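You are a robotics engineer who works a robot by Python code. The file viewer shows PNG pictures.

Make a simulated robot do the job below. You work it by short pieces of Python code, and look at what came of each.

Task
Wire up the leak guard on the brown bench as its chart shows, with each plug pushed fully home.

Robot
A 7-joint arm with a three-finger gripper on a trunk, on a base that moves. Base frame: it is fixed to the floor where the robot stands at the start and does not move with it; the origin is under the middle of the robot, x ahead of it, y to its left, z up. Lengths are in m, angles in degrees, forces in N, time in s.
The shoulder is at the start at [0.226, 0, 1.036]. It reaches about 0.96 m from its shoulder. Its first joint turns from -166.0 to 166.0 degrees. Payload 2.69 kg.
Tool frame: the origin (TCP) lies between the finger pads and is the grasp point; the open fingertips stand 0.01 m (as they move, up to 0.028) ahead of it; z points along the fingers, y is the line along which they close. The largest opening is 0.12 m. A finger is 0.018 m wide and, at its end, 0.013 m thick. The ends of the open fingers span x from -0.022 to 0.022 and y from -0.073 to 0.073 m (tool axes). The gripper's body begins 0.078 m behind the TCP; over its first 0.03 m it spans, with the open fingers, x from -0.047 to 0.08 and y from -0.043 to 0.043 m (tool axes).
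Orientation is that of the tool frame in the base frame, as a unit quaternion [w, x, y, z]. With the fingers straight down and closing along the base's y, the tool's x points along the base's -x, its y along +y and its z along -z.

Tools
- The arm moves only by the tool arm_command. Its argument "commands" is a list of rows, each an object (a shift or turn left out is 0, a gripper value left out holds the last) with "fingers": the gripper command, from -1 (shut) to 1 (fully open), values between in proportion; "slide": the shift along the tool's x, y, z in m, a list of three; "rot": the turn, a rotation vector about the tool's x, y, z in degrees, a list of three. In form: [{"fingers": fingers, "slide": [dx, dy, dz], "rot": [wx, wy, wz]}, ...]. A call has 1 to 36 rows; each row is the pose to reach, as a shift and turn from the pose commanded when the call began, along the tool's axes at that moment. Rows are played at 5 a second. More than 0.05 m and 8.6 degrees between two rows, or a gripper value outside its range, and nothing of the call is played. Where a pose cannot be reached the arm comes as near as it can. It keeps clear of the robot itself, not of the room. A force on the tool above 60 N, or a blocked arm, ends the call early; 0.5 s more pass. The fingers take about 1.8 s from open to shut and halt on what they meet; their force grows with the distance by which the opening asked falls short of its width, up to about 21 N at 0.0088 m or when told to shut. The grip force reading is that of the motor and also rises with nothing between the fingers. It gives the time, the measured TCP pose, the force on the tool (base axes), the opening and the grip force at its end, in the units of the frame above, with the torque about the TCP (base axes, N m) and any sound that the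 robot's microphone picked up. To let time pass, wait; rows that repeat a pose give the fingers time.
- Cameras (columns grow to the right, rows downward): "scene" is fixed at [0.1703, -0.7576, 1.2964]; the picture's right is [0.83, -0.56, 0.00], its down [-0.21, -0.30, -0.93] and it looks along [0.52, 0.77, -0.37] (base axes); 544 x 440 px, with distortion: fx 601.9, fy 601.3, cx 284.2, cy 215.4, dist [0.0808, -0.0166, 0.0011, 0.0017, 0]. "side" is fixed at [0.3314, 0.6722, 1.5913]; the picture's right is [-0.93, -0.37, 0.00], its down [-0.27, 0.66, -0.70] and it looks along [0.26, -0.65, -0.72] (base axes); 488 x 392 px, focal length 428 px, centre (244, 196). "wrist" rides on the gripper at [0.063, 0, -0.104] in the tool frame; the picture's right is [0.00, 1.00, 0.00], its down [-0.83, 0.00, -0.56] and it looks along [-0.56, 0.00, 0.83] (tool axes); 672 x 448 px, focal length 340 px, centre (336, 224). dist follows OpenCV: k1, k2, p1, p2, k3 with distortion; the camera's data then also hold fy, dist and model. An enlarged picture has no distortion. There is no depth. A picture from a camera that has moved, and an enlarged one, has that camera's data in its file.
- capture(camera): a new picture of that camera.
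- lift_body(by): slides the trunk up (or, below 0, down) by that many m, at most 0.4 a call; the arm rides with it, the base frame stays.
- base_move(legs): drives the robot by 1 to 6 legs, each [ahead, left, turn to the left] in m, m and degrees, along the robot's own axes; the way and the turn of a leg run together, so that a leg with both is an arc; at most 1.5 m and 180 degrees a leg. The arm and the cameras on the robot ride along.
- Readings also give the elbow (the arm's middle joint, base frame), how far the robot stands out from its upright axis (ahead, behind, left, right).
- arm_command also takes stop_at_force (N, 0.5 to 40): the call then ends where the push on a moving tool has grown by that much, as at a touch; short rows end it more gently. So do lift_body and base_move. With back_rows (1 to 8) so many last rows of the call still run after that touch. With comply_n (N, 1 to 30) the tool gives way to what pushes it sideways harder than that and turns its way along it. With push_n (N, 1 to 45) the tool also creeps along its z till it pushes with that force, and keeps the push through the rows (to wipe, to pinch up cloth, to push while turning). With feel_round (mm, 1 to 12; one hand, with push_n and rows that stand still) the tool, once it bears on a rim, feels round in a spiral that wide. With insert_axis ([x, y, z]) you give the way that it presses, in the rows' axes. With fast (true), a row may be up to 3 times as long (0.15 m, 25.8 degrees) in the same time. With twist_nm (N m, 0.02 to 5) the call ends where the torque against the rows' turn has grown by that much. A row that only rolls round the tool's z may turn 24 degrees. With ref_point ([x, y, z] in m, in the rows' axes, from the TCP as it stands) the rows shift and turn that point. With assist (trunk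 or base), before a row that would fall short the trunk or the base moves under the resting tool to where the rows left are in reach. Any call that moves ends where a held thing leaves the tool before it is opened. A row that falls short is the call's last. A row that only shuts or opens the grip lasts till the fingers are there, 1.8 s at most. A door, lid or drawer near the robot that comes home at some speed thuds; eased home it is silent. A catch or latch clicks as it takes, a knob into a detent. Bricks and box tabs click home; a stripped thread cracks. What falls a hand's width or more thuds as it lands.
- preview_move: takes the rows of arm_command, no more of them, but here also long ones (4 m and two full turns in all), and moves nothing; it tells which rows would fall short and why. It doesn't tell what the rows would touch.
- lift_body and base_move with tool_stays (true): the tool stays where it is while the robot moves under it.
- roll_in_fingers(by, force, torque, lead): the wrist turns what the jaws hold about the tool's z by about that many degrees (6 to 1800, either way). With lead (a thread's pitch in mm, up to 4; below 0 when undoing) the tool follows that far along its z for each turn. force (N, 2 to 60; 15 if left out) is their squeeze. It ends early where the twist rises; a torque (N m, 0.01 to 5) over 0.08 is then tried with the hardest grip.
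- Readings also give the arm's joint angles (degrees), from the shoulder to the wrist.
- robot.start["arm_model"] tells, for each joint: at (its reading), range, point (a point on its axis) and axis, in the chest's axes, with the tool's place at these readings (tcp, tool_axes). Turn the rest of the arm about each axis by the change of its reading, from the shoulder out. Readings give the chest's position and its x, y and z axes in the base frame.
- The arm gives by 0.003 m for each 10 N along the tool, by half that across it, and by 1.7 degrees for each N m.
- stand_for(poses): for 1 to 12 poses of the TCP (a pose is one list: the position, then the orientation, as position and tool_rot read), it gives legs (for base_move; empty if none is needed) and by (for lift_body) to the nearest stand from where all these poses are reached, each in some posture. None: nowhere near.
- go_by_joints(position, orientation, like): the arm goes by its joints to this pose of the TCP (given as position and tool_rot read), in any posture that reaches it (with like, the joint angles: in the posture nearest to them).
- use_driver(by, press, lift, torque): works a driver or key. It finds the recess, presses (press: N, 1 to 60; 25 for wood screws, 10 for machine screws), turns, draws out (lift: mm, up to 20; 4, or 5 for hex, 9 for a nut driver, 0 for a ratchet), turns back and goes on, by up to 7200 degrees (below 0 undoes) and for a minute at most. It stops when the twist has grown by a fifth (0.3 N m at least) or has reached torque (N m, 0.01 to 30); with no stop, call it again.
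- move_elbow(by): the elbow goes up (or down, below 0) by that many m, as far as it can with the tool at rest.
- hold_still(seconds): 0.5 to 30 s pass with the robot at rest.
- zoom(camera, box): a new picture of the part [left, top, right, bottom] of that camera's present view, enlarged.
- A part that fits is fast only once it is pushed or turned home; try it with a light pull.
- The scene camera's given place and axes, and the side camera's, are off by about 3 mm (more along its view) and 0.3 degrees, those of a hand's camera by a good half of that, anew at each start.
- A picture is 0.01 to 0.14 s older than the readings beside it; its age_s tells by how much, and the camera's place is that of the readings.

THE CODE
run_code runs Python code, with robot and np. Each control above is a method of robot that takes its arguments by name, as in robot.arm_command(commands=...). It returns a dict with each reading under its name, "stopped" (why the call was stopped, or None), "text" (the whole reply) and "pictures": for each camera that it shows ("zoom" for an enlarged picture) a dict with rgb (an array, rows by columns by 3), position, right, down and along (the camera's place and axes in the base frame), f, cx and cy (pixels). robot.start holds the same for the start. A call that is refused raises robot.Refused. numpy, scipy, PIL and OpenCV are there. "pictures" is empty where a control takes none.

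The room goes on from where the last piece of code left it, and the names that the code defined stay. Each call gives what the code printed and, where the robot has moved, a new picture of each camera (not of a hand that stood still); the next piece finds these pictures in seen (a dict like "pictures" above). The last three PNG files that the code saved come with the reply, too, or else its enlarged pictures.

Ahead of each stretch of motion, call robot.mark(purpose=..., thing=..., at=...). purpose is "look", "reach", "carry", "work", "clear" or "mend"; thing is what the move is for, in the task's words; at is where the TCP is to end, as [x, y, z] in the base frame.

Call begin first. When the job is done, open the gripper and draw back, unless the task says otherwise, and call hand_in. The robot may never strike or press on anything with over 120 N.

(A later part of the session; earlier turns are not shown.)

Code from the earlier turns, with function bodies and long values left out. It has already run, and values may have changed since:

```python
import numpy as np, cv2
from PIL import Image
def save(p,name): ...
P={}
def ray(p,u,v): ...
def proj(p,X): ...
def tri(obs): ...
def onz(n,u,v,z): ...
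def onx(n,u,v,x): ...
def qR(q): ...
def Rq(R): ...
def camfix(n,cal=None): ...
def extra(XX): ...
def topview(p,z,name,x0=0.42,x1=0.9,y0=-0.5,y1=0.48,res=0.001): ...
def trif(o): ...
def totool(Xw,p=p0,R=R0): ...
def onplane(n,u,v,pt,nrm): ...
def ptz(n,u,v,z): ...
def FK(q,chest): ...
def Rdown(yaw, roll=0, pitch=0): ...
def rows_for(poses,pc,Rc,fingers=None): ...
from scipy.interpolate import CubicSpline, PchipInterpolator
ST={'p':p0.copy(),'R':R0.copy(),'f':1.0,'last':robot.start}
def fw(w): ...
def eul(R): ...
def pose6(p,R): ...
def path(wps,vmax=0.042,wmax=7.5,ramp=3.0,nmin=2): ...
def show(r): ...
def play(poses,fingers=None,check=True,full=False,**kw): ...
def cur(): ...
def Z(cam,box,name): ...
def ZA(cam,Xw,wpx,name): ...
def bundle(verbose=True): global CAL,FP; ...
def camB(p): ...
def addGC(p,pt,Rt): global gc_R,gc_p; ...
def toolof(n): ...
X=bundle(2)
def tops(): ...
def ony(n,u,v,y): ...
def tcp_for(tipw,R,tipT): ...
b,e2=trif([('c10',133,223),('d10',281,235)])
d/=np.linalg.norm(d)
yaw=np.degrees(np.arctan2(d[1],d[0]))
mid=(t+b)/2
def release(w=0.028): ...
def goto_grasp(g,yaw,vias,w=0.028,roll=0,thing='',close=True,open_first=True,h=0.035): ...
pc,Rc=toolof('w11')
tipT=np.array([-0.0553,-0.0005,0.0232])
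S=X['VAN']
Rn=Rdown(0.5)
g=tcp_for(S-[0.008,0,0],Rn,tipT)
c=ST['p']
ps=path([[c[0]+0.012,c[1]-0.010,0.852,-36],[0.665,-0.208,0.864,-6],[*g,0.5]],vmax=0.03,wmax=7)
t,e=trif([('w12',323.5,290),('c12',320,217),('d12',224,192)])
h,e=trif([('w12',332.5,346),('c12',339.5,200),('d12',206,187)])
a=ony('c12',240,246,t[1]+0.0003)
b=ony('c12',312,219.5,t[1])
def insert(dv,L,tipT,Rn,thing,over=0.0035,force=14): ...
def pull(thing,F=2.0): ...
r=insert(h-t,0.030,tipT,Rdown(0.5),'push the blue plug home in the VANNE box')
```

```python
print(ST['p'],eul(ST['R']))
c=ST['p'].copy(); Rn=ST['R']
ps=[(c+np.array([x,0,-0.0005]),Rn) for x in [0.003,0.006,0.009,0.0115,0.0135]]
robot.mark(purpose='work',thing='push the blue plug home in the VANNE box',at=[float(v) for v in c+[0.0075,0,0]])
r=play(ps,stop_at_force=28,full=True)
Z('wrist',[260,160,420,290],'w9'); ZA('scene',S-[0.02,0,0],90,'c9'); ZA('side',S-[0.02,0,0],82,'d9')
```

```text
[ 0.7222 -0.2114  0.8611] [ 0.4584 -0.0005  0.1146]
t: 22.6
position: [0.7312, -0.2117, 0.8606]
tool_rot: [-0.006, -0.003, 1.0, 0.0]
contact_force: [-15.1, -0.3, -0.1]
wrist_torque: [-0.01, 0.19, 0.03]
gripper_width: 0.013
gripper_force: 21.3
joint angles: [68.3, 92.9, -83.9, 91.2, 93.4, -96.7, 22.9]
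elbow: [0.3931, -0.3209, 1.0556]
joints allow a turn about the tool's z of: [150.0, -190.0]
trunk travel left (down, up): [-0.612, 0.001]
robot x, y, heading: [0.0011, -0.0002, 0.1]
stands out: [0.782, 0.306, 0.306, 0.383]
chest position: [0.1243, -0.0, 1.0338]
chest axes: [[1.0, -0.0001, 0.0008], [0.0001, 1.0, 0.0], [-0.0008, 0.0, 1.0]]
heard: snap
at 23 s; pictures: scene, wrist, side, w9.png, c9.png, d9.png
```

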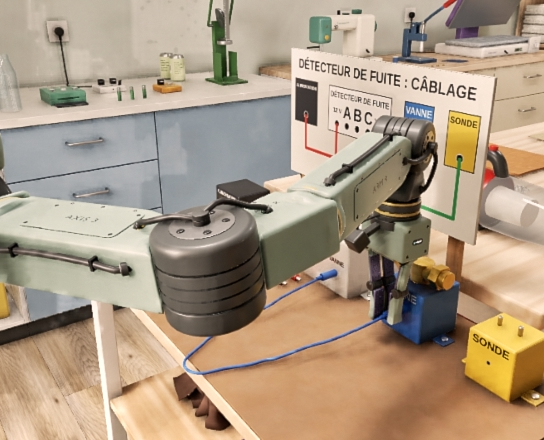

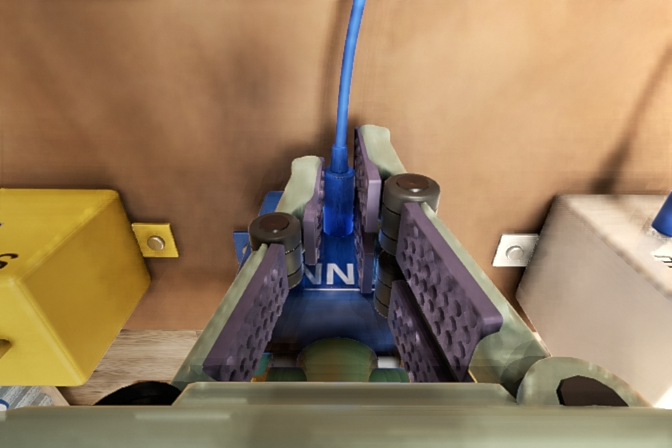

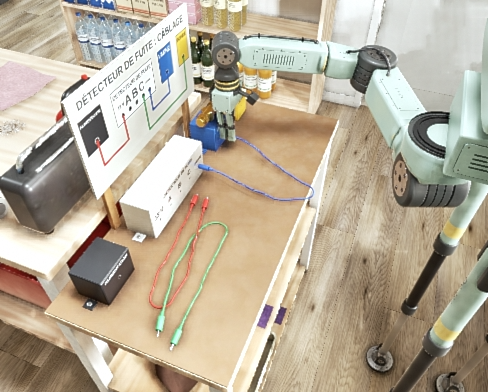

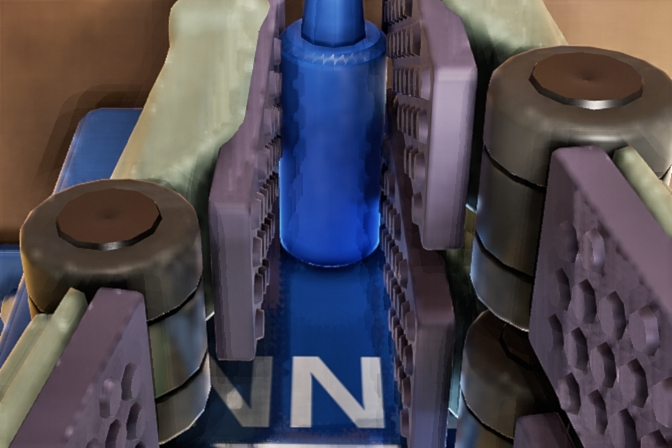

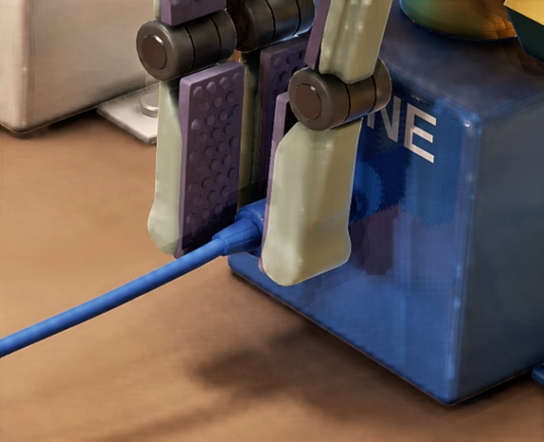

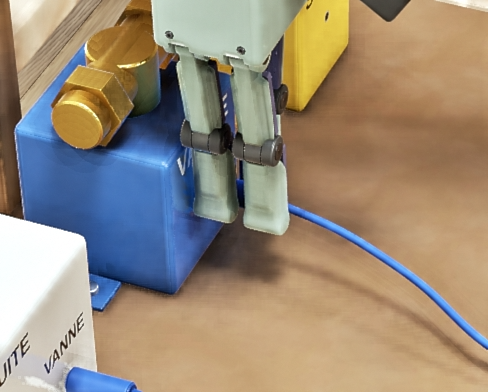

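```python
pull('light pull on the blue plug',F=2.5)
import time
ZA('side',[0.66,0.2,0.80],170,'d13'); ZA('side',[0.6,-0.1,0.81],170,'d14'); ZA('scene',[0.6,-0.13,0.81],280,'c14')
```

```text
t 23.3 stopped None 
 pos [0.7303, -0.2113, 0.8605] eul [ 0.0003 -0.3438 -0.1146] F [8.0, -3.2, -1.6] T [-0.09, -0.12, -0.13] w 0.013 gf 20.6 
 q [69.1, 92.7, -83.6, 92.6, 92.8, -96.0, 23.7] elbow [0.3838, -0.3234, 1.0559]
mean [6.64, -3.09, -1.14]
at 23 s; pictures: scene, wrist, side, d13.png, d14.png, c14.png
```

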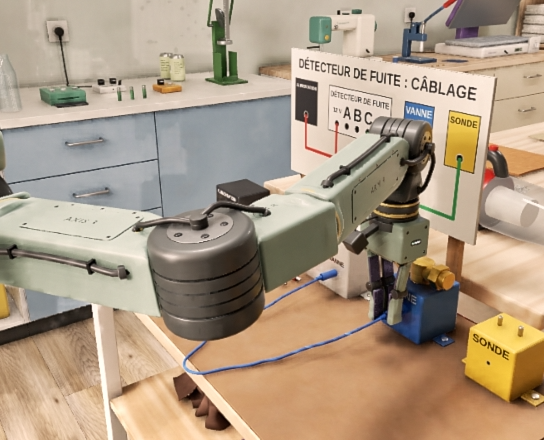

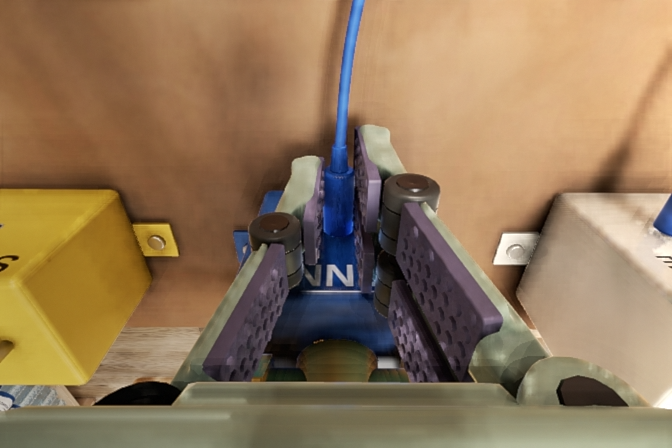

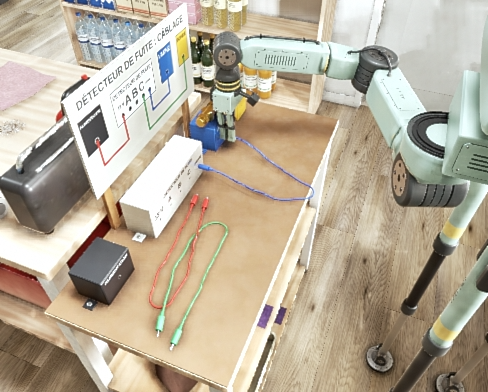

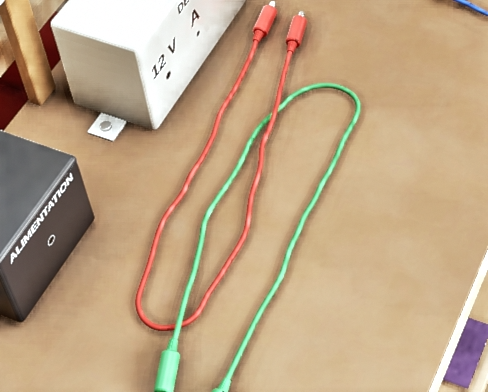

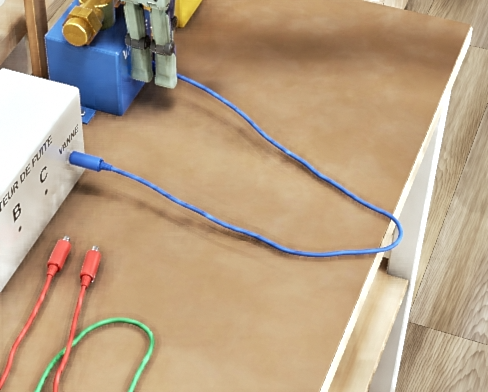

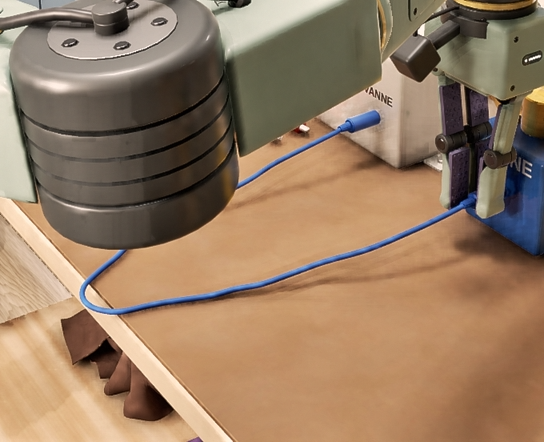

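```python
def px2w(l): return np.array([[0.9-v*0.001+0.001,0.48-u*0.001] for u,v in l])
shape={'g':px2w([(149,253),(170,246),(215,233),(255,225),(290,224),(330,222),(355,225),(385,231),(403,243),(411,262),(408,282),(395,292),(370,294),(300,296),(240,300),(135,303)]),
'r':px2w([(428,211),(390,219),(365,228),(325,238),(280,250),(250,259),(215,260),(180,259),(162,252),(156,237),(160,218),(178,209),(215,204),(260,198),(310,193),(350,187),(400,183),(428,178)]),
'b':px2w([(735,208),(700,217),(650,231),(600,249),(545,266),(505,284),(486,300),(484,318),(495,332),(515,335),(550,328),(600,315),(640,297),(700,274),(750,255)])}
heads={'g':(108,95),'r':(-76,-81),'b':(-71,-71)}
NS=46; ZT=0.798
def mkrod(k):
    c=shape[k]; s=np.r_[0,np.cumsum(np.linalg.norm(np.diff(c,axis=0),axis=1))]; f=CubicSpline(s,c)
    m=f(np.linspace(0,s[-1],NS-6+1))
    e=[np.array([np.cos(np.radians(h)),np.sin(np.radians(h))]) for h in heads[k]]
    o=[0.012,0.025,0.038]
    xy=np.vstack([[m[0]+e[0]*a for a in o[::-1]],m,[m[-1]+e[1]*a for a in o]])
    return xy,s[-1]
RAD=np.full(NS+1,0.002); RAD[:3]=RAD[-3:]=0.0065; RAD[3]=RAD[-4]=0.003
def qmul(a,b):
    aw,ax,ay,az=a;bw,bx,by,bz=b
    return np.array([aw*bw-ax*bx-ay*by-az*bz,aw*bx+ax*bw+ay*bz-az*by,aw*by-ax*bz+ay*bw+az*bx,aw*bz+ax*by-ay*bx+az*bw])
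def cr(a,b): return np.array([a[1]*b[2]-a[2]*b[1],a[2]*b[0]-a[0]*b[2],a[0]*b[1]-a[1]*b[0]])
def qrot(q,v):
    t=2*cr(q[1:],v); return v+q[0]*t+cr(q[1:],t)
def qc(q): return np.array([q[0],-q[1],-q[2],-q[3]])
class Sim:
    def __init__(s,keys,par):
        B=len(par); C=len(keys); s.B=B;s.C=C;s.keys=keys
        xy=np.array([mkrod(k)[0] for k in keys])
        x=np.zeros((3,B,C,NS+1)); x[0]=xy[...,0];x[1]=xy[...,1];x[2]=ZT+RAD
        d=np.diff(xy,axis=1); s.l=np.linalg.norm(d,axis=-1)[None]; a=np.unwrap(np.arctan2(d[...,1],d[...,0]),axis=1)
        q=np.zeros((4,B,C,NS)); q[0]=np.cos(a/2);q[3]=np.sin(a/2); s.q=q
        s.r0c=qc(qmul(qc(q[...,:-1]),q[...,1:]))
        if 'g' in keys and 'r' in keys:
            for k,c in (('g',(0.654,0.32)),('r',(0.674,0.118))):
                i=keys.index(k); dd=np.linalg.norm(xy[i]-c,axis=1); hw=0.03 if k=='g' else 0.05
                x[2,:,i]=np.maximum(x[2,:,i],ZT+0.002+0.0045*np.clip(2-dd/hw,0,1))
        s.x=x;s.v=np.zeros_like(x);s.w=np.zeros((3,B,C,NS))
        g=lambda n:np.array([p[n] for p in par],float)[:,None,None]
        s.mu=g('mu'); s.m=np.ones((B,C,NS+1))*0.014; s.m[...,:3]=s.m[...,-3:]=g('mp')/3
        s.kb=np.ones((B,C,NS-1))*g('EI')/0.0145; s.kb[...,:2]=s.kb[...,-2:]=5.0
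        s.J=3e-6; s.clamp={}; s.t=0
    def hold(s,c,end,pos,yaw,pitch=None):
        # pos: (3,B) of the plug's rear (node 2), yaw (B)
        e=np.array([np.cos(np.radians(yaw)),np.sin(np.radians(yaw)),0*yaw])
        a=np.radians(yaw+(180 if end==0 else 0)); q=np.array([np.cos(a/2),0*a,0*a,np.sin(a/2)])
        s.clamp[(c,end)]=(pos,e,q)
    def step(s,n,dt=2e-4):
        x,v,q,w=s.x,s.v,s.q,s.w; K=1200.
        pairs=None
        if s.C>1:
            mid=(x[...,1:]+x[...,:-1])/2; L=[]
            for a in range(s.C):
                for b in range(a+1,s.C):
                    D=((mid[:,:,a,:,None]-mid[:,:,b,None,:])**2).sum(0); bb,i,j=np.nonzero(D<0.024**2)
                    L.append(np.array([(bb*s.C+a)*(NS+1)+i,(bb*s.C+b)*(NS+1)+j]))
            pairs=np.concatenate(L,1)
            RF=np.tile(RAD,s.B*s.C); ia,ib=pairs; rr=np.minimum(RF[ia],RF[ia+1])+np.minimum(RF[ib],RF[ib+1]); muF=np.repeat(s.mu.ravel(),s.C*(NS+1))[ia]
        for k in range(n):
            d1=np.array([1-2*(q[2]**2+q[3]**2),2*(q[1]*q[2]+q[0]*q[3]),2*(q[1]*q[3]-q[0]*q[2])])
            nn=K*((x[...,1:]-x[...,:-1])/s.l-d1)+0.02*((v[...,1:]-v[...,:-1])/s.l-cr(w,d1))
            F=np.zeros_like(x); F[...,:-1]+=nn; F[...,1:]-=nn
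            T=s.l*cr(d1,nn)
            e=qmul(qmul(qc(q[...,:-1]),q[...,1:]),s.r0c)
            tb=qrot(q[...,:-1],2*e[1:]*np.sign(e[0]))*s.kb+0.0012*(w[...,1:]-w[...,:-1])
            T[...,:-1]+=tb; T[...,1:]-=tb
            if pairs is not None and len(ia):
                xf=x.reshape(3,-1); vf=v.reshape(3,-1); Ff=F.reshape(3,-1)
                p1=xf[:,ia];u1=xf[:,ia+1]-p1;p2=xf[:,ib];u2=xf[:,ib+1]-p2;r=p1-p2
                A=(u1*u1).sum(0);E=(u2*u2).sum(0);Bb=(u1*u2).sum(0);Cc=(u1*r).sum(0);Fq=(u2*r).sum(0)
                sa=np.clip((Bb*Fq-Cc*E)/(A*E-Bb*Bb+1e-14),0,1); tb_=np.clip((Bb*sa+Fq)/E,0,1); sa=np.clip((Bb*tb_-Cc)/A,0,1)
                dv=r+u1*sa-u2*tb_; dn=np.sqrt((dv*dv).sum(0))+1e-12; pen=rr-dn; on=pen>0
                if on.any():
                    a_,b_,sa,tb_=ia[on],ib[on],sa[on],tb_[on]; nr=dv[:,on]/dn[on]
                    vr=vf[:,a_]*(1-sa)+vf[:,a_+1]*sa-vf[:,b_]*(1-tb_)-vf[:,b_+1]*tb_; vn=(vr*nr).sum(0); vt=vr-vn*nr; vv=np.sqrt((vt*vt).sum(0))+1e-9
                    fn=np.maximum(0,15000*pen[on]-3*vn); f=fn*nr-vt/vv*np.minimum(muF[on]*fn,8*vv)
                    for idx,wt in((a_,1-sa),(a_+1,sa),(b_,tb_-1),(b_+1,-tb_)): np.add.at(Ff,(slice(None),idx),f*wt)
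            v+=dt*(F/s.m-1.0*v); v[2]-=9.81*dt; w+=dt*(T/s.J-20*w)
            ont=(x[0]>0.464)&(x[1]<0.412)&(x[2]>ZT-0.004)
            jn=np.maximum(0,(ZT+RAD-x[2]).clip(None,2e-5)/dt-v[2])*ont; v[2]+=jn
            vt=np.sqrt(v[0]**2+v[1]**2)+1e-12; v[:2]*=np.maximum(0,1-s.mu*jn/vt)
            inb=(x[0]>0.755-RAD)&(x[2]<0.89); v[0]=np.where(inb,np.minimum(v[0],0),v[0])
            x+=dt*v
            q+=0.5*dt*qmul(np.concatenate([np.zeros_like(w[:1]),w]),q); q/=np.sqrt((q*q).sum(0))
            for (c,end),(pos,e,qq) in s.clamp.items():
                for j,o in zip((0,1,2) if end==0 else (NS,NS-1,NS-2),(0.026,0.013,0)):
                    x[:,:,c,j]+=(pos+e*o-x[:,:,c,j])*0.1; v[:,:,c,j]=0
                j=slice(0,2) if end==0 else slice(NS-2,NS)
                sg=np.sign((q[:,:,c,j]*qq[...,None]).sum(0)); q[:,:,c,j]=qq[...,None]*sg; w[:,:,c,j]=0
        s.t+=n*dt
    def plug(s,c,end):
        a,b=(2,0) if end==0 else (NS-2,NS); d=s.x[:,:,c,b]-s.x[:,:,c,a]; return s.x[:,:,c,a].copy(),np.degrees(np.arctan2(d[1],d[0]))
    def move(s,c,end,wps,T,snaps=0):
        # wps: per batch entry a list of [x,y,ztcp,yaw]
        p,y=s.plug(c,end); fs=[]
        for b in range(s.B):
            W=np.array([[*p[:,b],y[b]]]+[[w[0],w[1],w[2]-0.0225,w[3]] for w in wps[b]])
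            dd=np.maximum(np.linalg.norm(np.diff(W[:,:3],axis=0),axis=1)/0.04,abs(np.diff(W[:,3]))/7.5)+1e-6
            u=np.r_[0,np.cumsum(dd)]; fs.append(PchipInterpolator(u/u[-1],W))
        n=int(T/0.004); out=[]
        for i in range(n+50):
            u=min(1,i/n); u=0.5*u+0.5*(3*u*u-2*u**3); W=np.array([f(u) for f in fs]).T
            s.hold(c,end,W[:3],W[3]); s.step(20)
            if snaps and i%(n//snaps)==0 and 0<i<n-5: out.append(s.x.copy())
        out.append(s.x.copy()); return out
def draw(frames,keys,name,sc=380):
    col={'g':(0,150,0),'r':(220,0,0),'b':(0,0,230)}; rows=[]
    for b in range(frames[0].shape[1]):
        row=[]
        for x in frames:
            W,H=int(0.9*sc),int(0.42*sc); im=np.full((H,W,3),255,np.uint8)
            f=lambda p:(int((0.46-p[1])*sc*16),int((0.78-p[0])*sc*16))
            cv2.rectangle(im,f((0.755,0.412)),f((0.464,-0.45)),(150,150,150),1,8,4)
            S_=[((x[2,b,c,i]+x[2,b,c,i+1]),c,i) for c in range(len(keys)) for i in range(NS)]
            for z,c,i in sorted(S_):
                th=5 if i<2 or i>=NS-2 else 2; cc=col[keys[c]]
                if z/2>ZT+0.02: cc=tuple(int(0.55*v+110) for v in cc)
                cv2.line(im,f(x[:,b,c,i]),f(x[:,b,c,i+1]),cc,th,cv2.LINE_AA,4)
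            row.append(im)
        rows.append(np.hstack(row))
    Image.fromarray(np.vstack(rows)).save(name)
par=[dict(EI=e,mu=m,mp=mp) for e,m,mp in [(2.5e-3,0.5,0.3),(6e-3,0.5,0.3),(1.5e-2,0.5,0.3),(6e-3,0.9,0.3),(6e-3,0.3,0.15),(1.5e-2,0.5,0.6)]]
t0=time.time(); s=Sim(['b'],par); s.step(500)
fr=s.move(0,0,[[[0.685,-0.258,0.875,-66],[0.655,-0.17,0.915,-30],[0.662,-0.078,0.875,-3],[0.691,-0.0615,0.8617,0]]]*len(par),2.8)
print(time.time()-t0); print(s.plug(0,1)); print('seen: rear (0.612,-0.172) yaw -45, bend (0.42,0.035)')
print(np.round((s.x[2,:,0,3:20:2]-ZT)*1000))
draw(fr,['b'],'sim.png')
print('seen heights',[trif([('c14',*a),('d14',*b)]) for a,b in [((400,235),(240,113)),((300,268),(318,173))]])
```

```text
10.660849809646606
(array([[ 0.6492,  0.6403,  0.6095,  0.6493,  0.6112,  0.6307],
       [-0.2794, -0.2535, -0.1787, -0.2797, -0.1664, -0.2427],
       [ 0.8045,  0.8045,  0.8045,  0.8045,  0.8045,  0.8045]]), array([-71.2942, -59.7993, -54.3375, -71.5363, -60.2347, -41.1177]))
seen: rear (0.612,-0.172) yaw -45, bend (0.42,0.035)
[[41. 40. 37. 28. 12.  3.  2.  2.  2.]
 [41. 35. 26. 15.  7.  3.  2.  2.  2.]
 [41. 37. 31. 24. 17. 12.  7.  5.  3.]
 [41. 48. 53. 43. 18.  3.  2.  2.  2.]
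 [41. 35. 26. 16.  9.  4.  2.  2.  2.]
 [41. 38. 33. 27. 21. 15. 10.  5. -1.]]
seen heights [(array([ 0.6507, -0.205 ,  0.824 ]), [np.float64(11.4), np.float64(11.4)]), (array([ 0.569 , -0.1777,  0.8051]), [np.float64(22.6), np.float64(22.6)])]
at 23 s; pictures: sim.png
```

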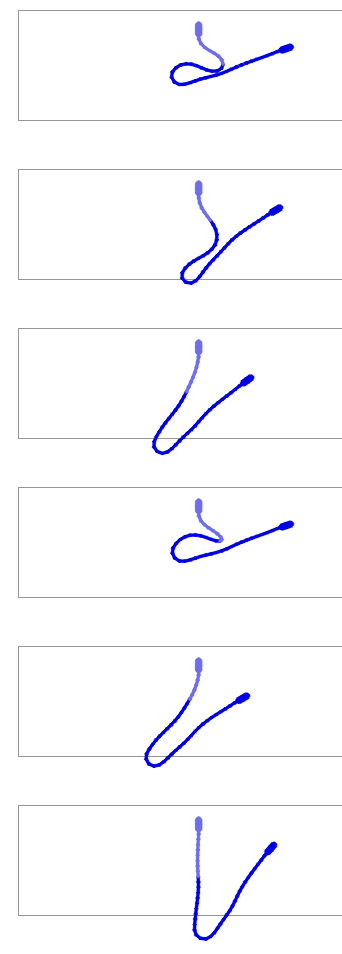

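```python
base=dict(EI=1.5e-2,mu=0.5,mp=0.3)
sb=Sim(['b'],[base]); sb.step(300)
sb.move(0,0,[[[0.685,-0.258,0.875,-66],[0.655,-0.17,0.915,-30],[0.662,-0.078,0.875,-3],[0.691,-0.0615,0.8617,0],[0.728,-0.0615,0.861,0]]],2.8)
sb.move(0,1,[[[0.626,-0.184,0.852,-36],[0.665,-0.208,0.864,-6],[0.728,-0.212,0.861,0]]],1.8)
print(sb.x[:,0,0,18:28].T)
def world(par):
    s=Sim(['g','r','b'],par); B=len(par)
    s.x[:,:,2]=sb.x[:,:,0]; s.q[:,:,2]=sb.q[:,:,0]; s.kb[:,2]=sb.kb[:,0]
    for e in (0,1):
        pos,ee,qq=sb.clamp[(0,e)]; s.clamp[(2,e)]=(np.repeat(pos,B,1),np.repeat(ee,B,1),np.repeat(qq,B,1))
    for i in range(25): s.step(20)
    return s
END=[0.725,-0.368,0.861,0]
cands=[[[0.65,0.33,0.88,105],[0.69,0.15,0.92,85],[0.70,-0.1,0.93,50],[0.69,-0.33,0.89,10],END],
[[0.66,0.32,0.92,95],[0.72,0.2,1.0,50],[0.72,0,1.0,0],[0.70,-0.25,0.93,-10],END],
[[0.645,0.335,0.88,102],[0.70,0.2,0.96,70],[0.71,0,0.97,30],[0.70,-0.25,0.93,0],END],
[[0.645,0.33,0.92,100],[0.70,0.2,1.08,70],[0.71,0,1.1,30],[0.70,-0.25,0.98,0],END],
[[0.66,0.335,0.88,90],[0.73,0.25,0.95,30],[0.74,0.05,0.96,-30],[0.70,-0.25,0.93,-30],END],
[[0.64,0.33,0.88,95],[0.62,0.2,0.95,50],[0.62,0,0.96,0],[0.68,-0.25,0.93,-10],END]]
t0=time.time(); s=world([base]*len(cands)); f0=s.x.copy()
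fr=s.move(0,0,cands,4.5,snaps=5); print(time.time()-t0)
draw(fr,s.keys,'sim.png',sc=340)
```

```text
[[ 0.5081 -0.0861  0.8002]
 [ 0.4945 -0.0903  0.8   ]
 [ 0.4807 -0.0952  0.8   ]
 [ 0.4673 -0.1013  0.8   ]
 [ 0.4575 -0.1114  0.8   ]
 [ 0.4543 -0.1255  0.8   ]
 [ 0.4593 -0.1391  0.8   ]
 [ 0.4706 -0.1478  0.8   ]
 [ 0.4844 -0.1528  0.8   ]
 [ 0.4982 -0.1565  0.8001]]
32.914591550827026
at 23 s; pictures: sim.png
```

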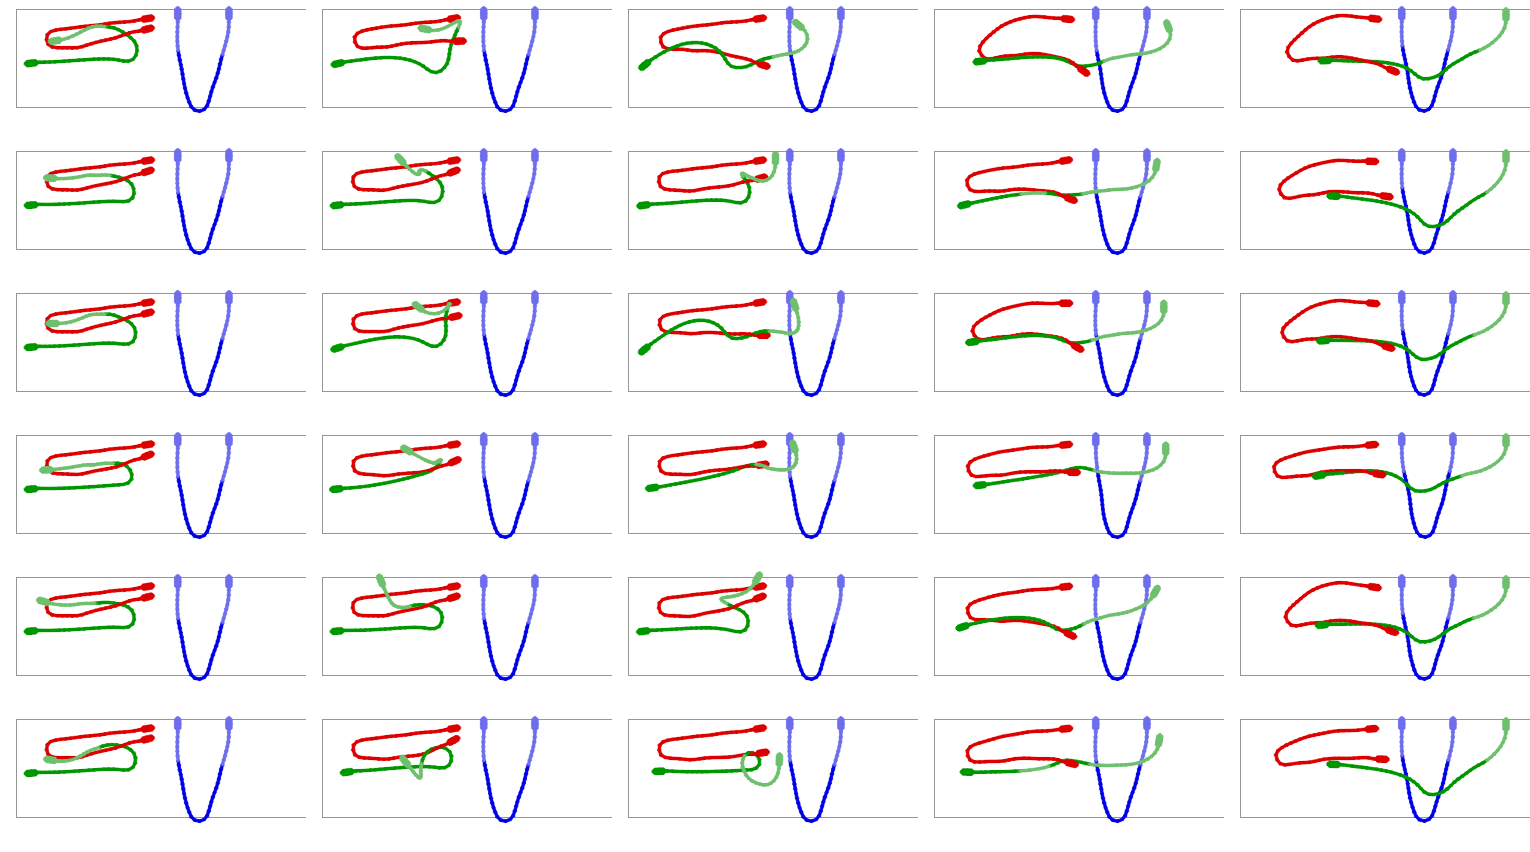

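```python
pa=[[0.64,0.33,0.88,95],[0.62,0.2,0.95,50],[0.62,0,0.96,0],[0.68,-0.25,0.93,-10],END]
pb=[[0.635,0.33,0.88,95],[0.59,0.2,0.95,55],[0.58,0,0.97,10],[0.65,-0.27,0.92,-5],END]
pars=[base,dict(EI=0.8e-2,mu=0.5,mp=0.3),dict(EI=1.5e-2,mu=0.8,mp=0.3),dict(EI=1.2e-2,mu=0.4,mp=0.5)]
t0=time.time(); s=world(pars+pars)
fr=s.move(0,0,[pa]*4+[pb]*4,4.5,snaps=6); print(time.time()-t0)
draw(fr[1:],s.keys,'sim.png',sc=340)
```

```text
40.895594358444214
at 23 s; pictures: sim.png
```

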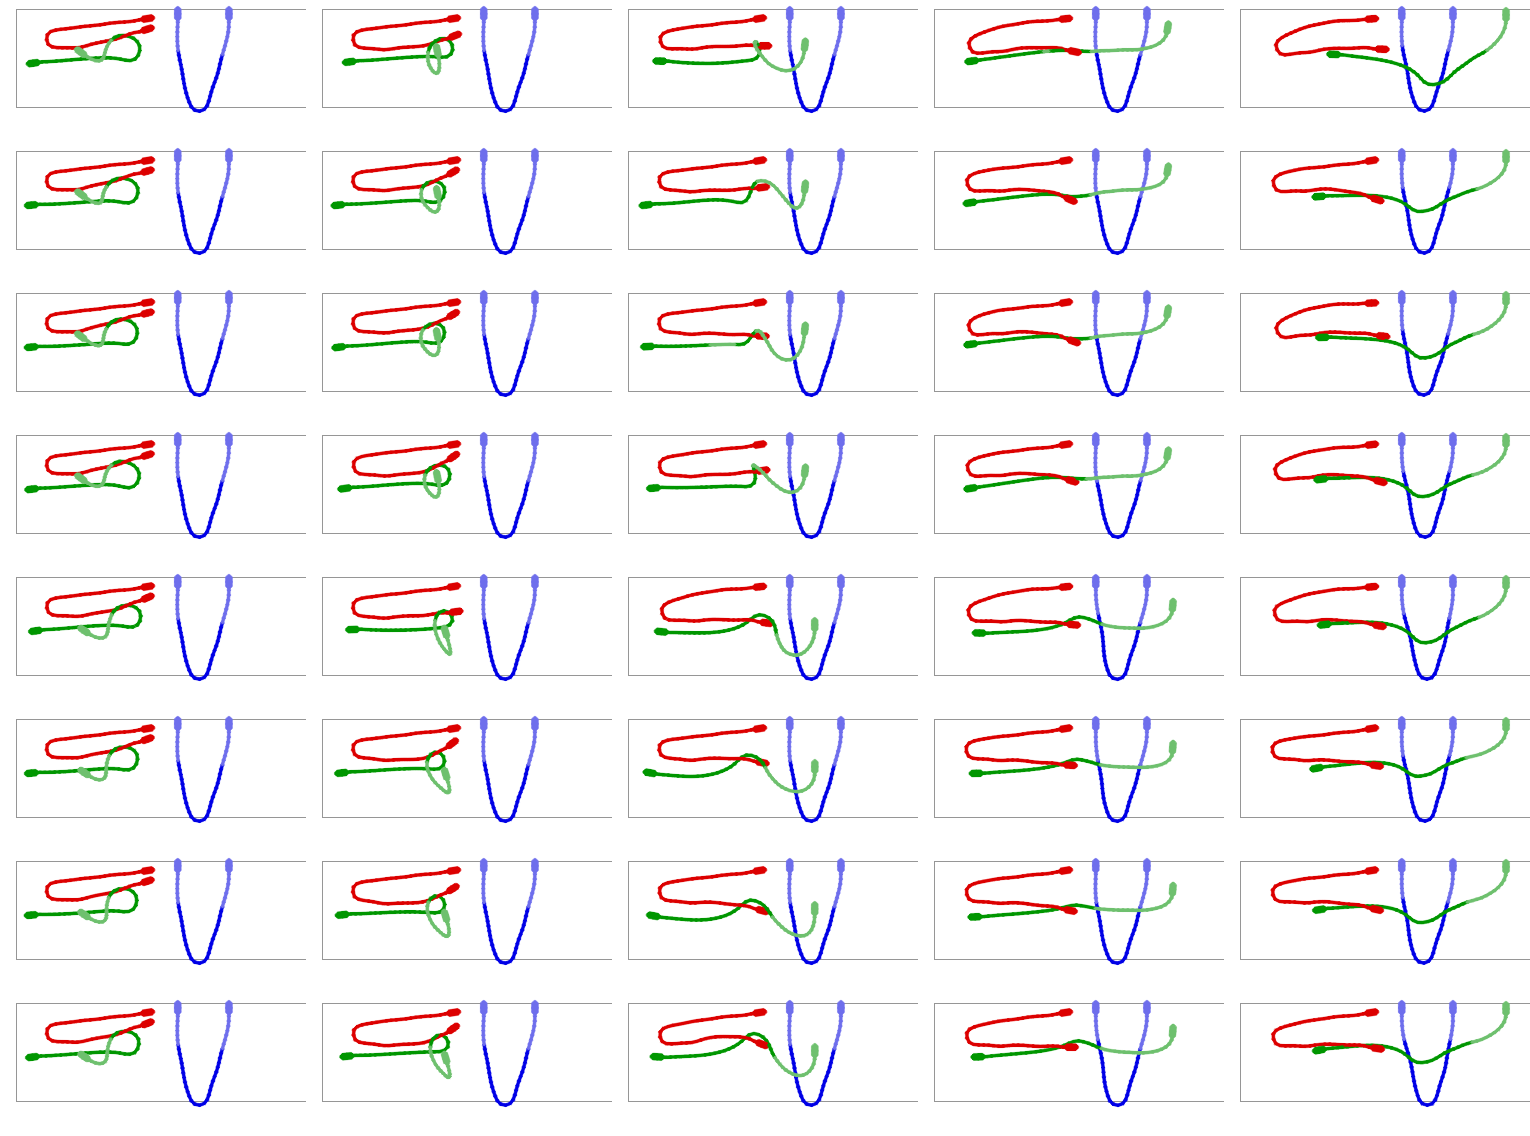

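```python
def crossings(a,b):
    out=[]
    for i in range(NS):
        p,u=a[:,i],a[:,i+1]-a[:,i]; q_,v=b[:,:-1],b[:,1:]-b[:,:-1]
        den=u[0]*v[1]-u[1]*v[0]+1e-15; r=q_-p[:,None]
        t=(r[0]*v[1]-r[1]*v[0])/den; w=(r[0]*u[1]-r[1]*u[0])/den
        for j in np.nonzero((t>=0)&(t<1)&(w>=0)&(w<1))[0]:
            out.append('G' if p[2]+t[j]*u[2]>q_[2,j]+w[j]*v[2,j] else 'R')
    return ''.join(out)
def score(x,b):
    g,r=x[:,b,0],x[:,b,1]
    d=np.sqrt(((g[:2,-4:,None]-r[:2,None,:])**2).sum(0)).min(); d2=np.sqrt(((r[:2,:4,None]-g[:2,None,:])**2).sum(0)).min()
    return crossings(g,r),int(d*1000),int(d2*1000)
rng=np.random.default_rng(1); C2=[]
for i in range(20):
    x1=rng.uniform(0.60,0.70); z1=rng.uniform(0.90,1.08); y1=rng.uniform(20,100)
    x2=rng.uniform(0.56,0.72); z2=rng.uniform(0.93,1.14); y2=rng.uniform(-30,min(y1,60))
    x3=rng.uniform(0.52,0.70); z3=rng.uniform(0.88,min(z2+0.02,1.05)); y3=rng.uniform(-40,min(y2,20)+5)
    C2.append(np.round([[0.64,0.33,0.88,100],[x1,0.2,z1,y1],[x2,0,z2,y2],[x3,-0.27,z3,y3],END],3).tolist())
p2=[dict(EI=1.5e-2,mu=0.55,mp=0.3),dict(EI=0.9e-2,mu=0.5,mp=0.35)]
t0=time.time(); s=Sim(['g','r'],p2*len(C2))
for i in range(25): s.step(20)
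fr=s.move(0,0,[c for c in C2 for _ in p2],4.5,snaps=8); print(time.time()-t0)
for i,c in enumerate(C2): print(i,c[1:4],score(fr[-1],2*i),score(fr[-1],2*i+1),'g1 ymax %.3f'%max(f[1,2*i:2*i+2,0,-1].max() for f in fr))
F=fr[-1]; draw([F[:,k::4] for k in range(4)],s.keys,'sim.png',sc=340)
```

```text
62.38045382499695
0 [[0.651, 0.2, 1.071, 31.533], [0.712, 0.0, 0.995, -3.952], [0.669, -0.27, 0.935, -17.44]] ('', 14, 14) ('GR', 8, 14) g1 ymax 0.382
1 [[0.603, 0.2, 1.036, 63.051], [0.613, 0.0, 1.096, -2.712], [0.602, -0.27, 0.903, -22.953]] ('R', 24, 20) ('R', 30, 10) g1 ymax 0.382
2 [[0.62, 0.2, 0.947, 80.029], [0.605, 0.0, 1.032, 58.266], [0.693, -0.27, 1.003, -4.82]] ('R', 13, 10) ('R', 19, 22) g1 ymax 0.382
3 [[0.628, 0.2, 0.929, 97.594], [0.643, 0.0, 0.954, 26.114], [0.66, -0.27, 0.938, 19.624]] ('R', 41, 9) ('R', 22, 14) g1 ymax 0.382
4 [[0.604, 0.2, 0.995, 56.747], [0.57, 0.0, 1.065, 43.963], [0.627, -0.27, 0.924, 14.592]] ('R', 23, 27) ('R', 24, 21) g1 ymax 0.382
5 [[0.651, 0.2, 0.992, 80.242], [0.584, 0.0, 1.102, 31.496], [0.662, -0.27, 0.913, 12.154]] ('', 7, 7) ('R', 20, 10) g1 ymax 0.382
6 [[0.619, 0.2, 0.915, 88.418], [0.698, 0.0, 1.114, 12.472], [0.569, -0.27, 0.881, -2.889]] ('R', 22, 30) ('R', 20, 26) g1 ymax 0.382
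7 [[0.672, 0.2, 1.05, 42.55], [0.594, 0.0, 1.064, 28.407], [0.693, -0.27, 0.906, -8.656]] ('R', 10, 18) ('R', 15, 7) g1 ymax 0.382
8 [[0.689, 0.2, 0.976, 67.16], [0.564, 0.0, 1.071, 52.718], [0.669, -0.27, 1.031, 2.923]] ('R', 16, 24) ('R', 20, 21) g1 ymax 0.382
9 [[0.625, 0.2, 1.038, 36.934], [0.693, 0.0, 0.943, 25.253], [0.55, -0.27, 0.911, -19.412]] ('G', 8, 27) ('G', 5, 54) g1 ymax 0.382
10 [[0.669, 0.2, 0.932, 51.7], [0.561, 0.0, 0.985, 4.411], [0.539, -0.27, 0.959, -21.203]] ('R', 14, 16) ('R', 17, 20) g1 ymax 0.382
11 [[0.673, 0.2, 1.018, 54.498], [0.699, 0.0, 1.063, 38.467], [0.582, -0.27, 0.972, -27.241]] ('R', 10, 10) ('R', 19, 11) g1 ymax 0.383
12 [[0.7, 0.2, 0.944, 40.549], [0.572, 0.0, 0.984, 23.838], [0.646, -0.27, 0.896, -15.544]] ('R', 8, 28) ('R', 19, 38) g1 ymax 0.382
13 [[0.642, 0.2, 1.02, 56.474], [0.654, 0.0, 1.106, 32.821], [0.586, -0.27, 0.956, -16.1]] ('R', 9, 9) ('R', 18, 13) g1 ymax 0.382
14 [[0.611, 0.2, 0.937, 42.705], [0.61, 0.0, 0.996, 11.929], [0.695, -0.27, 0.985, 5.038]] ('', 9, 19) ('R', 20, 16) g1 ymax 0.382
15 [[0.676, 0.2, 1.007, 93.415], [0.67, 0.0, 1.035, -23.062], [0.608, -0.27, 0.916, -37.089]] ('', 14, 6) ('R', 21, 7) g1 ymax 0.384
16 [[0.651, 0.2, 1.041, 43.601], [0.683, 0.0, 1.04, -19.03], [0.694, -0.27, 0.948, -32.333]] ('', 10, 7) ('R', 17, 7) g1 ymax 0.382
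17 [[0.685, 0.2, 0.922, 78.687], [0.59, 0.0, 1.012, -9.129], [0.671, -0.27, 0.939, -5.037]] ('R', 9, 24) ('R', 18, 28) g1 ymax 0.382
18 [[0.663, 0.2, 1.025, 61.722], [0.609, 0.0, 1.013, 54.684], [0.556, -0.27, 1.031, 9.29]] ('R', 13, 16) ('R', 10, 7) g1 ymax 0.382
19 [[0.636, 0.2, 1.015, 50.479], [0.621, 0.0, 1.036, -28.654], [0.609, -0.27, 1.045, -35.334]] ('R', 9, 12) ('R', 17, 10) g1 ymax 0.382
at 23 s; pictures: sim.png
```

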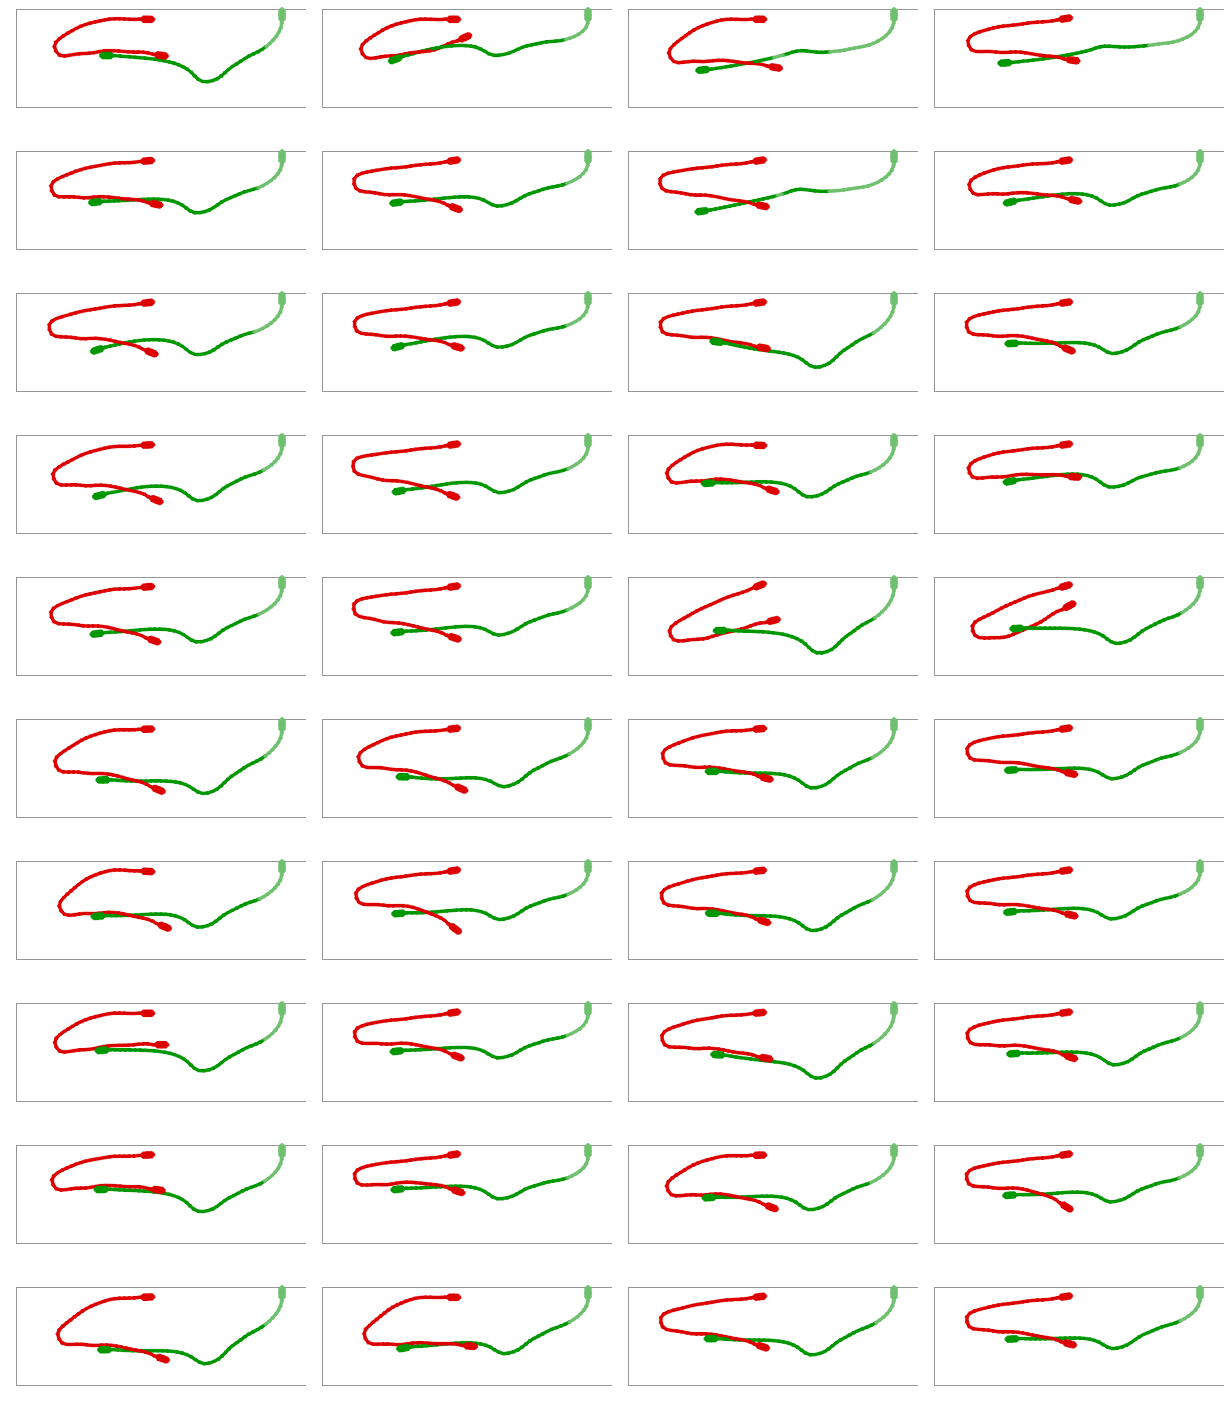

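```python
C3=[[[0.64,0.33,0.875,104],[0.628,0.2,0.93,97],[0.643,0,0.955,30],[0.66,-0.27,0.93,15],END],
[[0.64,0.33,0.87,106],[0.63,0.2,0.91,100],[0.63,0,0.96,60],[0.66,-0.27,0.94,15],END],
[[0.64,0.33,0.88,100],[0.61,0.2,0.95,80],[0.60,0,0.99,40],[0.65,-0.27,0.93,5],END],
[[0.64,0.33,0.88,100],[0.605,0.2,1.0,63],[0.60,0,1.06,20],[0.62,-0.27,0.92,-5],END]]
p3=[dict(EI=1.5e-2,mu=0.55,mp=0.3),dict(EI=0.9e-2,mu=0.5,mp=0.35),dict(EI=1.4e-2,mu=0.45,mp=0.25)]
t0=time.time(); s=world(p3*len(C3))
fr=s.move(0,0,[c for c in C3 for _ in p3],4.5,snaps=4)
print([score(fr[-1],b) for b in range(s.B)])
p,y=s.plug(0,1)
fr2=s.move(0,1,[[[p[0,b]-0.005,p[1,b]-0.02,0.875,y[b]-5],[0.59,0.05,0.92,55],[0.64,-0.015,0.89,12],[0.725,-0.012,0.861,0]] for b in range(s.B)],3.0,snaps=3)
print([score(fr2[-1],b) for b in range(s.B)],time.time()-t0)
draw([fr[1],fr[-1]]+fr2,s.keys,'sim.png',sc=320)
```

```text
[('R', 16, 4), ('R', 21, 5), ('R', 10, 4), ('', 27, 27), ('R', 22, 7), ('', 8, 9), ('', 20, 17), ('R', 23, 7), ('R', 10, 7), ('', 13, 10), ('R', 18, 6), ('G', 6, 8)]
[('', 26, 54), ('', 26, 37), ('', 26, 65), ('', 26, 38), ('', 26, 39), ('', 25, 58), ('', 26, 46), ('', 26, 40), ('', 26, 54), ('', 26, 48), ('', 26, 42), ('', 26, 49)] 64.09495162963867
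at 23 s; pictures: sim.png
```

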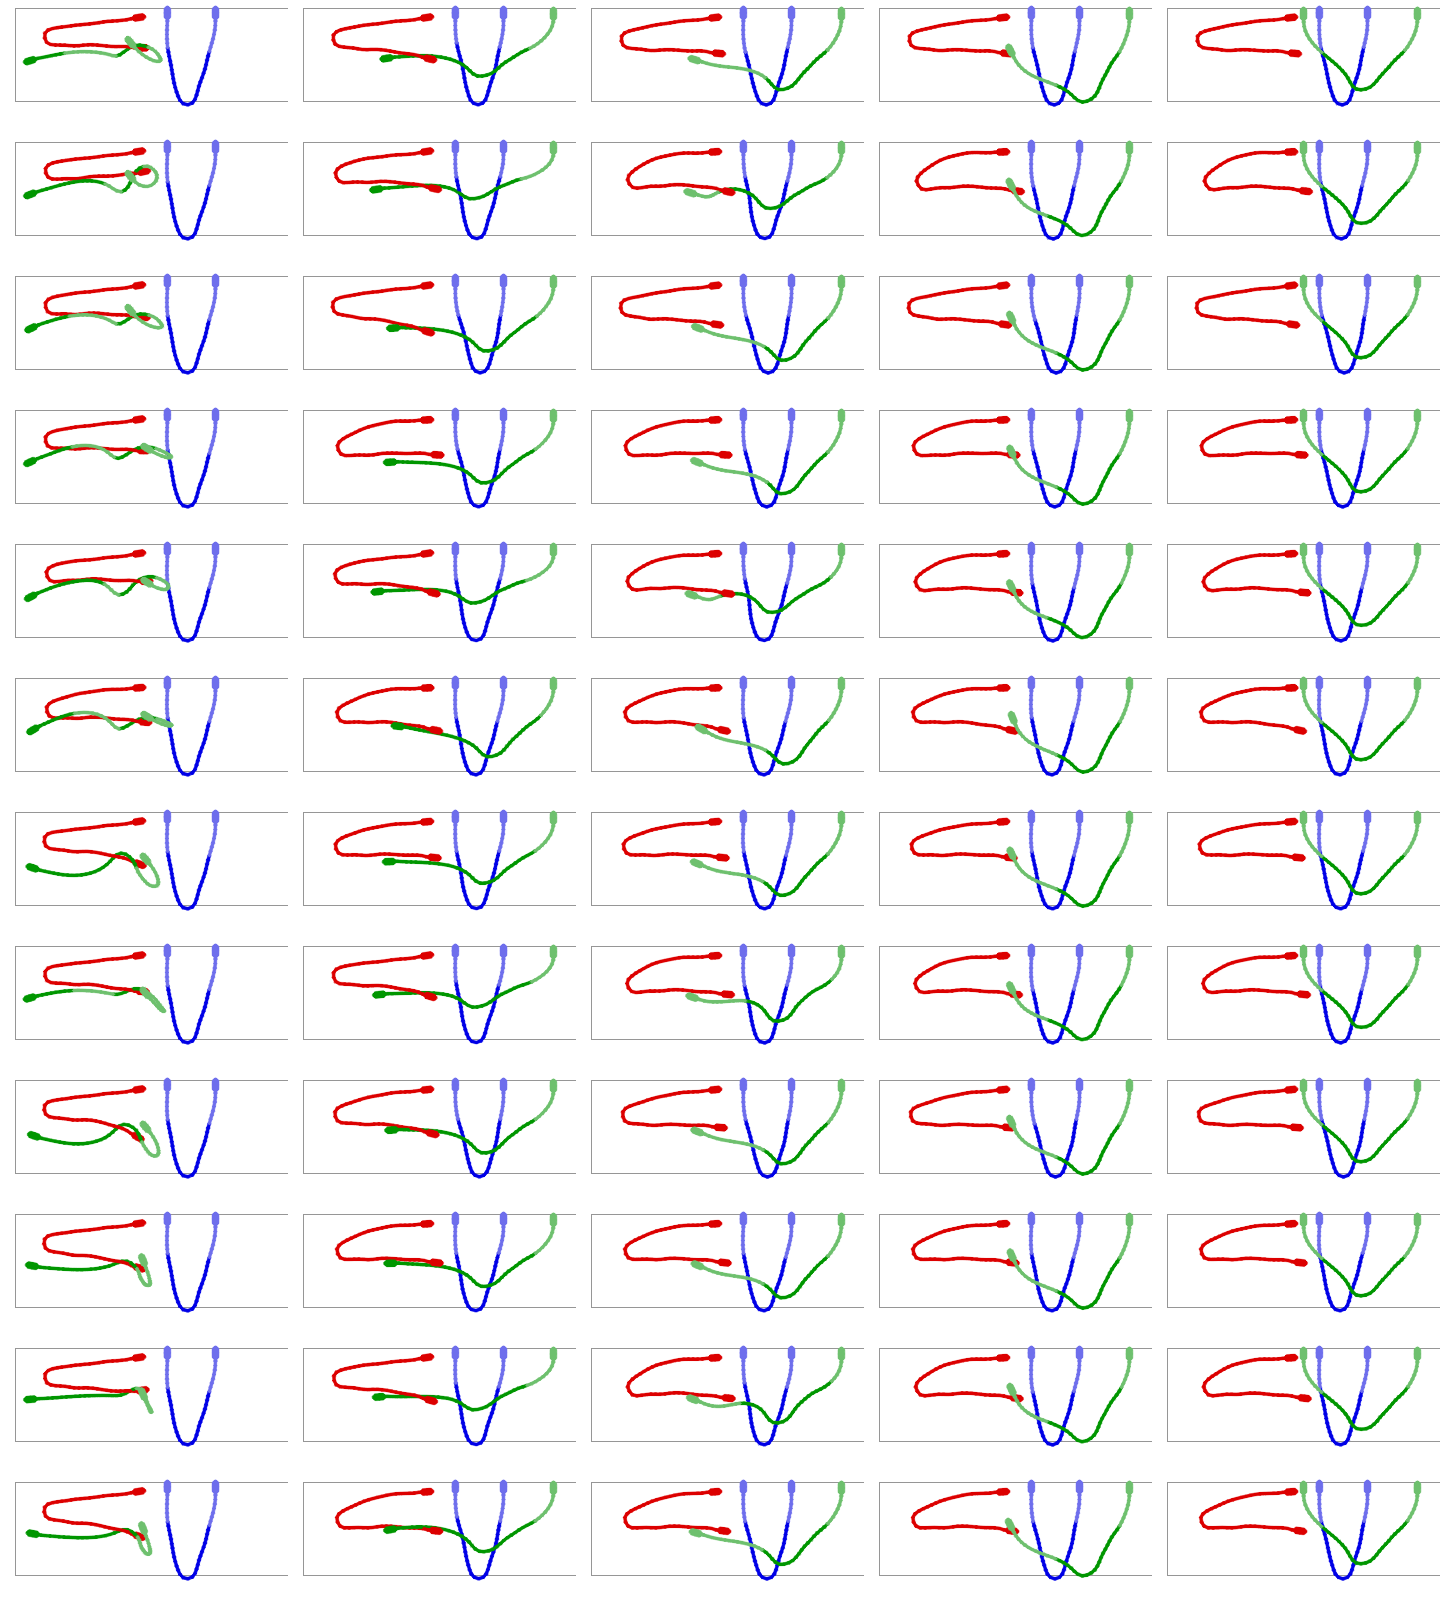

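```python
def release(w=0.028):
    F=np.array(ST['last'].get('mean force') or ST['last']['contact_force'])
    c=ST['p']+np.array([F[0],F[1],0])*0.00025
    ps=[(c,ST['R'])]; fs=[None]
    if np.linalg.norm(c-ST['p'])<0.001: return play([(ST['p'],ST['R'])],[fw(w)],check=False)
    return play([(c,ST['R']),(c,ST['R'])],[None,fw(w)],check=False)
t,b=X['g2tip'],X['g2back']; d=t-b; d[2]=0; L=np.linalg.norm(d); d/=L; yaw=np.degrees(np.arctan2(d[1],d[0]))
a=[ptz('w2',*uv,0.8048) for uv in [(292,322),(328,312),(435,284),(483,270)]]; print(np.array(a),[np.linalg.norm(a[i+1]-a[i]) for i in range(3)],L,yaw)
g=a[2]-0.0262*d; g[2]=0.8275; print(g)
c=ST['p'].copy()
robot.mark(purpose='clear',thing='second plug of the blue lead',at=[float(c[0]-0.004),float(c[1]),float(c[2]+0.025)])
release(); c=ST['p'].copy()
r=goto_grasp(g,yaw,[[c[0]-0.007,c[1],c[2]+0.025,0],[0.68,-0.12,0.935,18],[0.645,0.24,0.925,90]],thing='first plug of the green lead')
Z('wrist',[240,110,438,290],'w15'); ZA('side',t,82,'d15'); ZA('scene',X['VAN']-[0.02,0,0],90,'c12')
```

```text
[[0.6471 0.3324 0.8048]
 [0.6435 0.342  0.8048]
 [0.6335 0.3703 0.8048]
 [0.6286 0.3827 0.8048]] [np.float64(0.01030379209214882), np.float64(0.0299835105076785), np.float64(0.013305771165470708)] 0.05388373989655385 108.37778147147903
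[0.6418 0.3454 0.8275]
t 24.2 stopped None 
 pos [0.7301, -0.2112, 0.8605] eul [ 0.6875 -0.0007  0.1146] F [0.1, 0.0, 0.5] T [-0.02, -0.03, 0.01] w 0.028 gf 0.0 
 q [68.8, 92.6, -83.6, 92.0, 93.1, -96.4, 22.9] elbow [0.3879, -0.3201, 1.0532]
t 29.4 stopped None 
 pos [0.6412, 0.3466, 0.8278] eul [108.3918   0.       0.    ] F [-0.6, 1.2, 0.6] T [0.02, 0.03, 0.0] w 0.0126 gf 21.0 
 q [7.4, 93.5, -89.4, 94.4, 93.4, -90.3, -21.4] elbow [0.588, -0.0116, 1.06]
at 29 s; pictures: scene, wrist, side, w15.png, d15.png, c12.png
```

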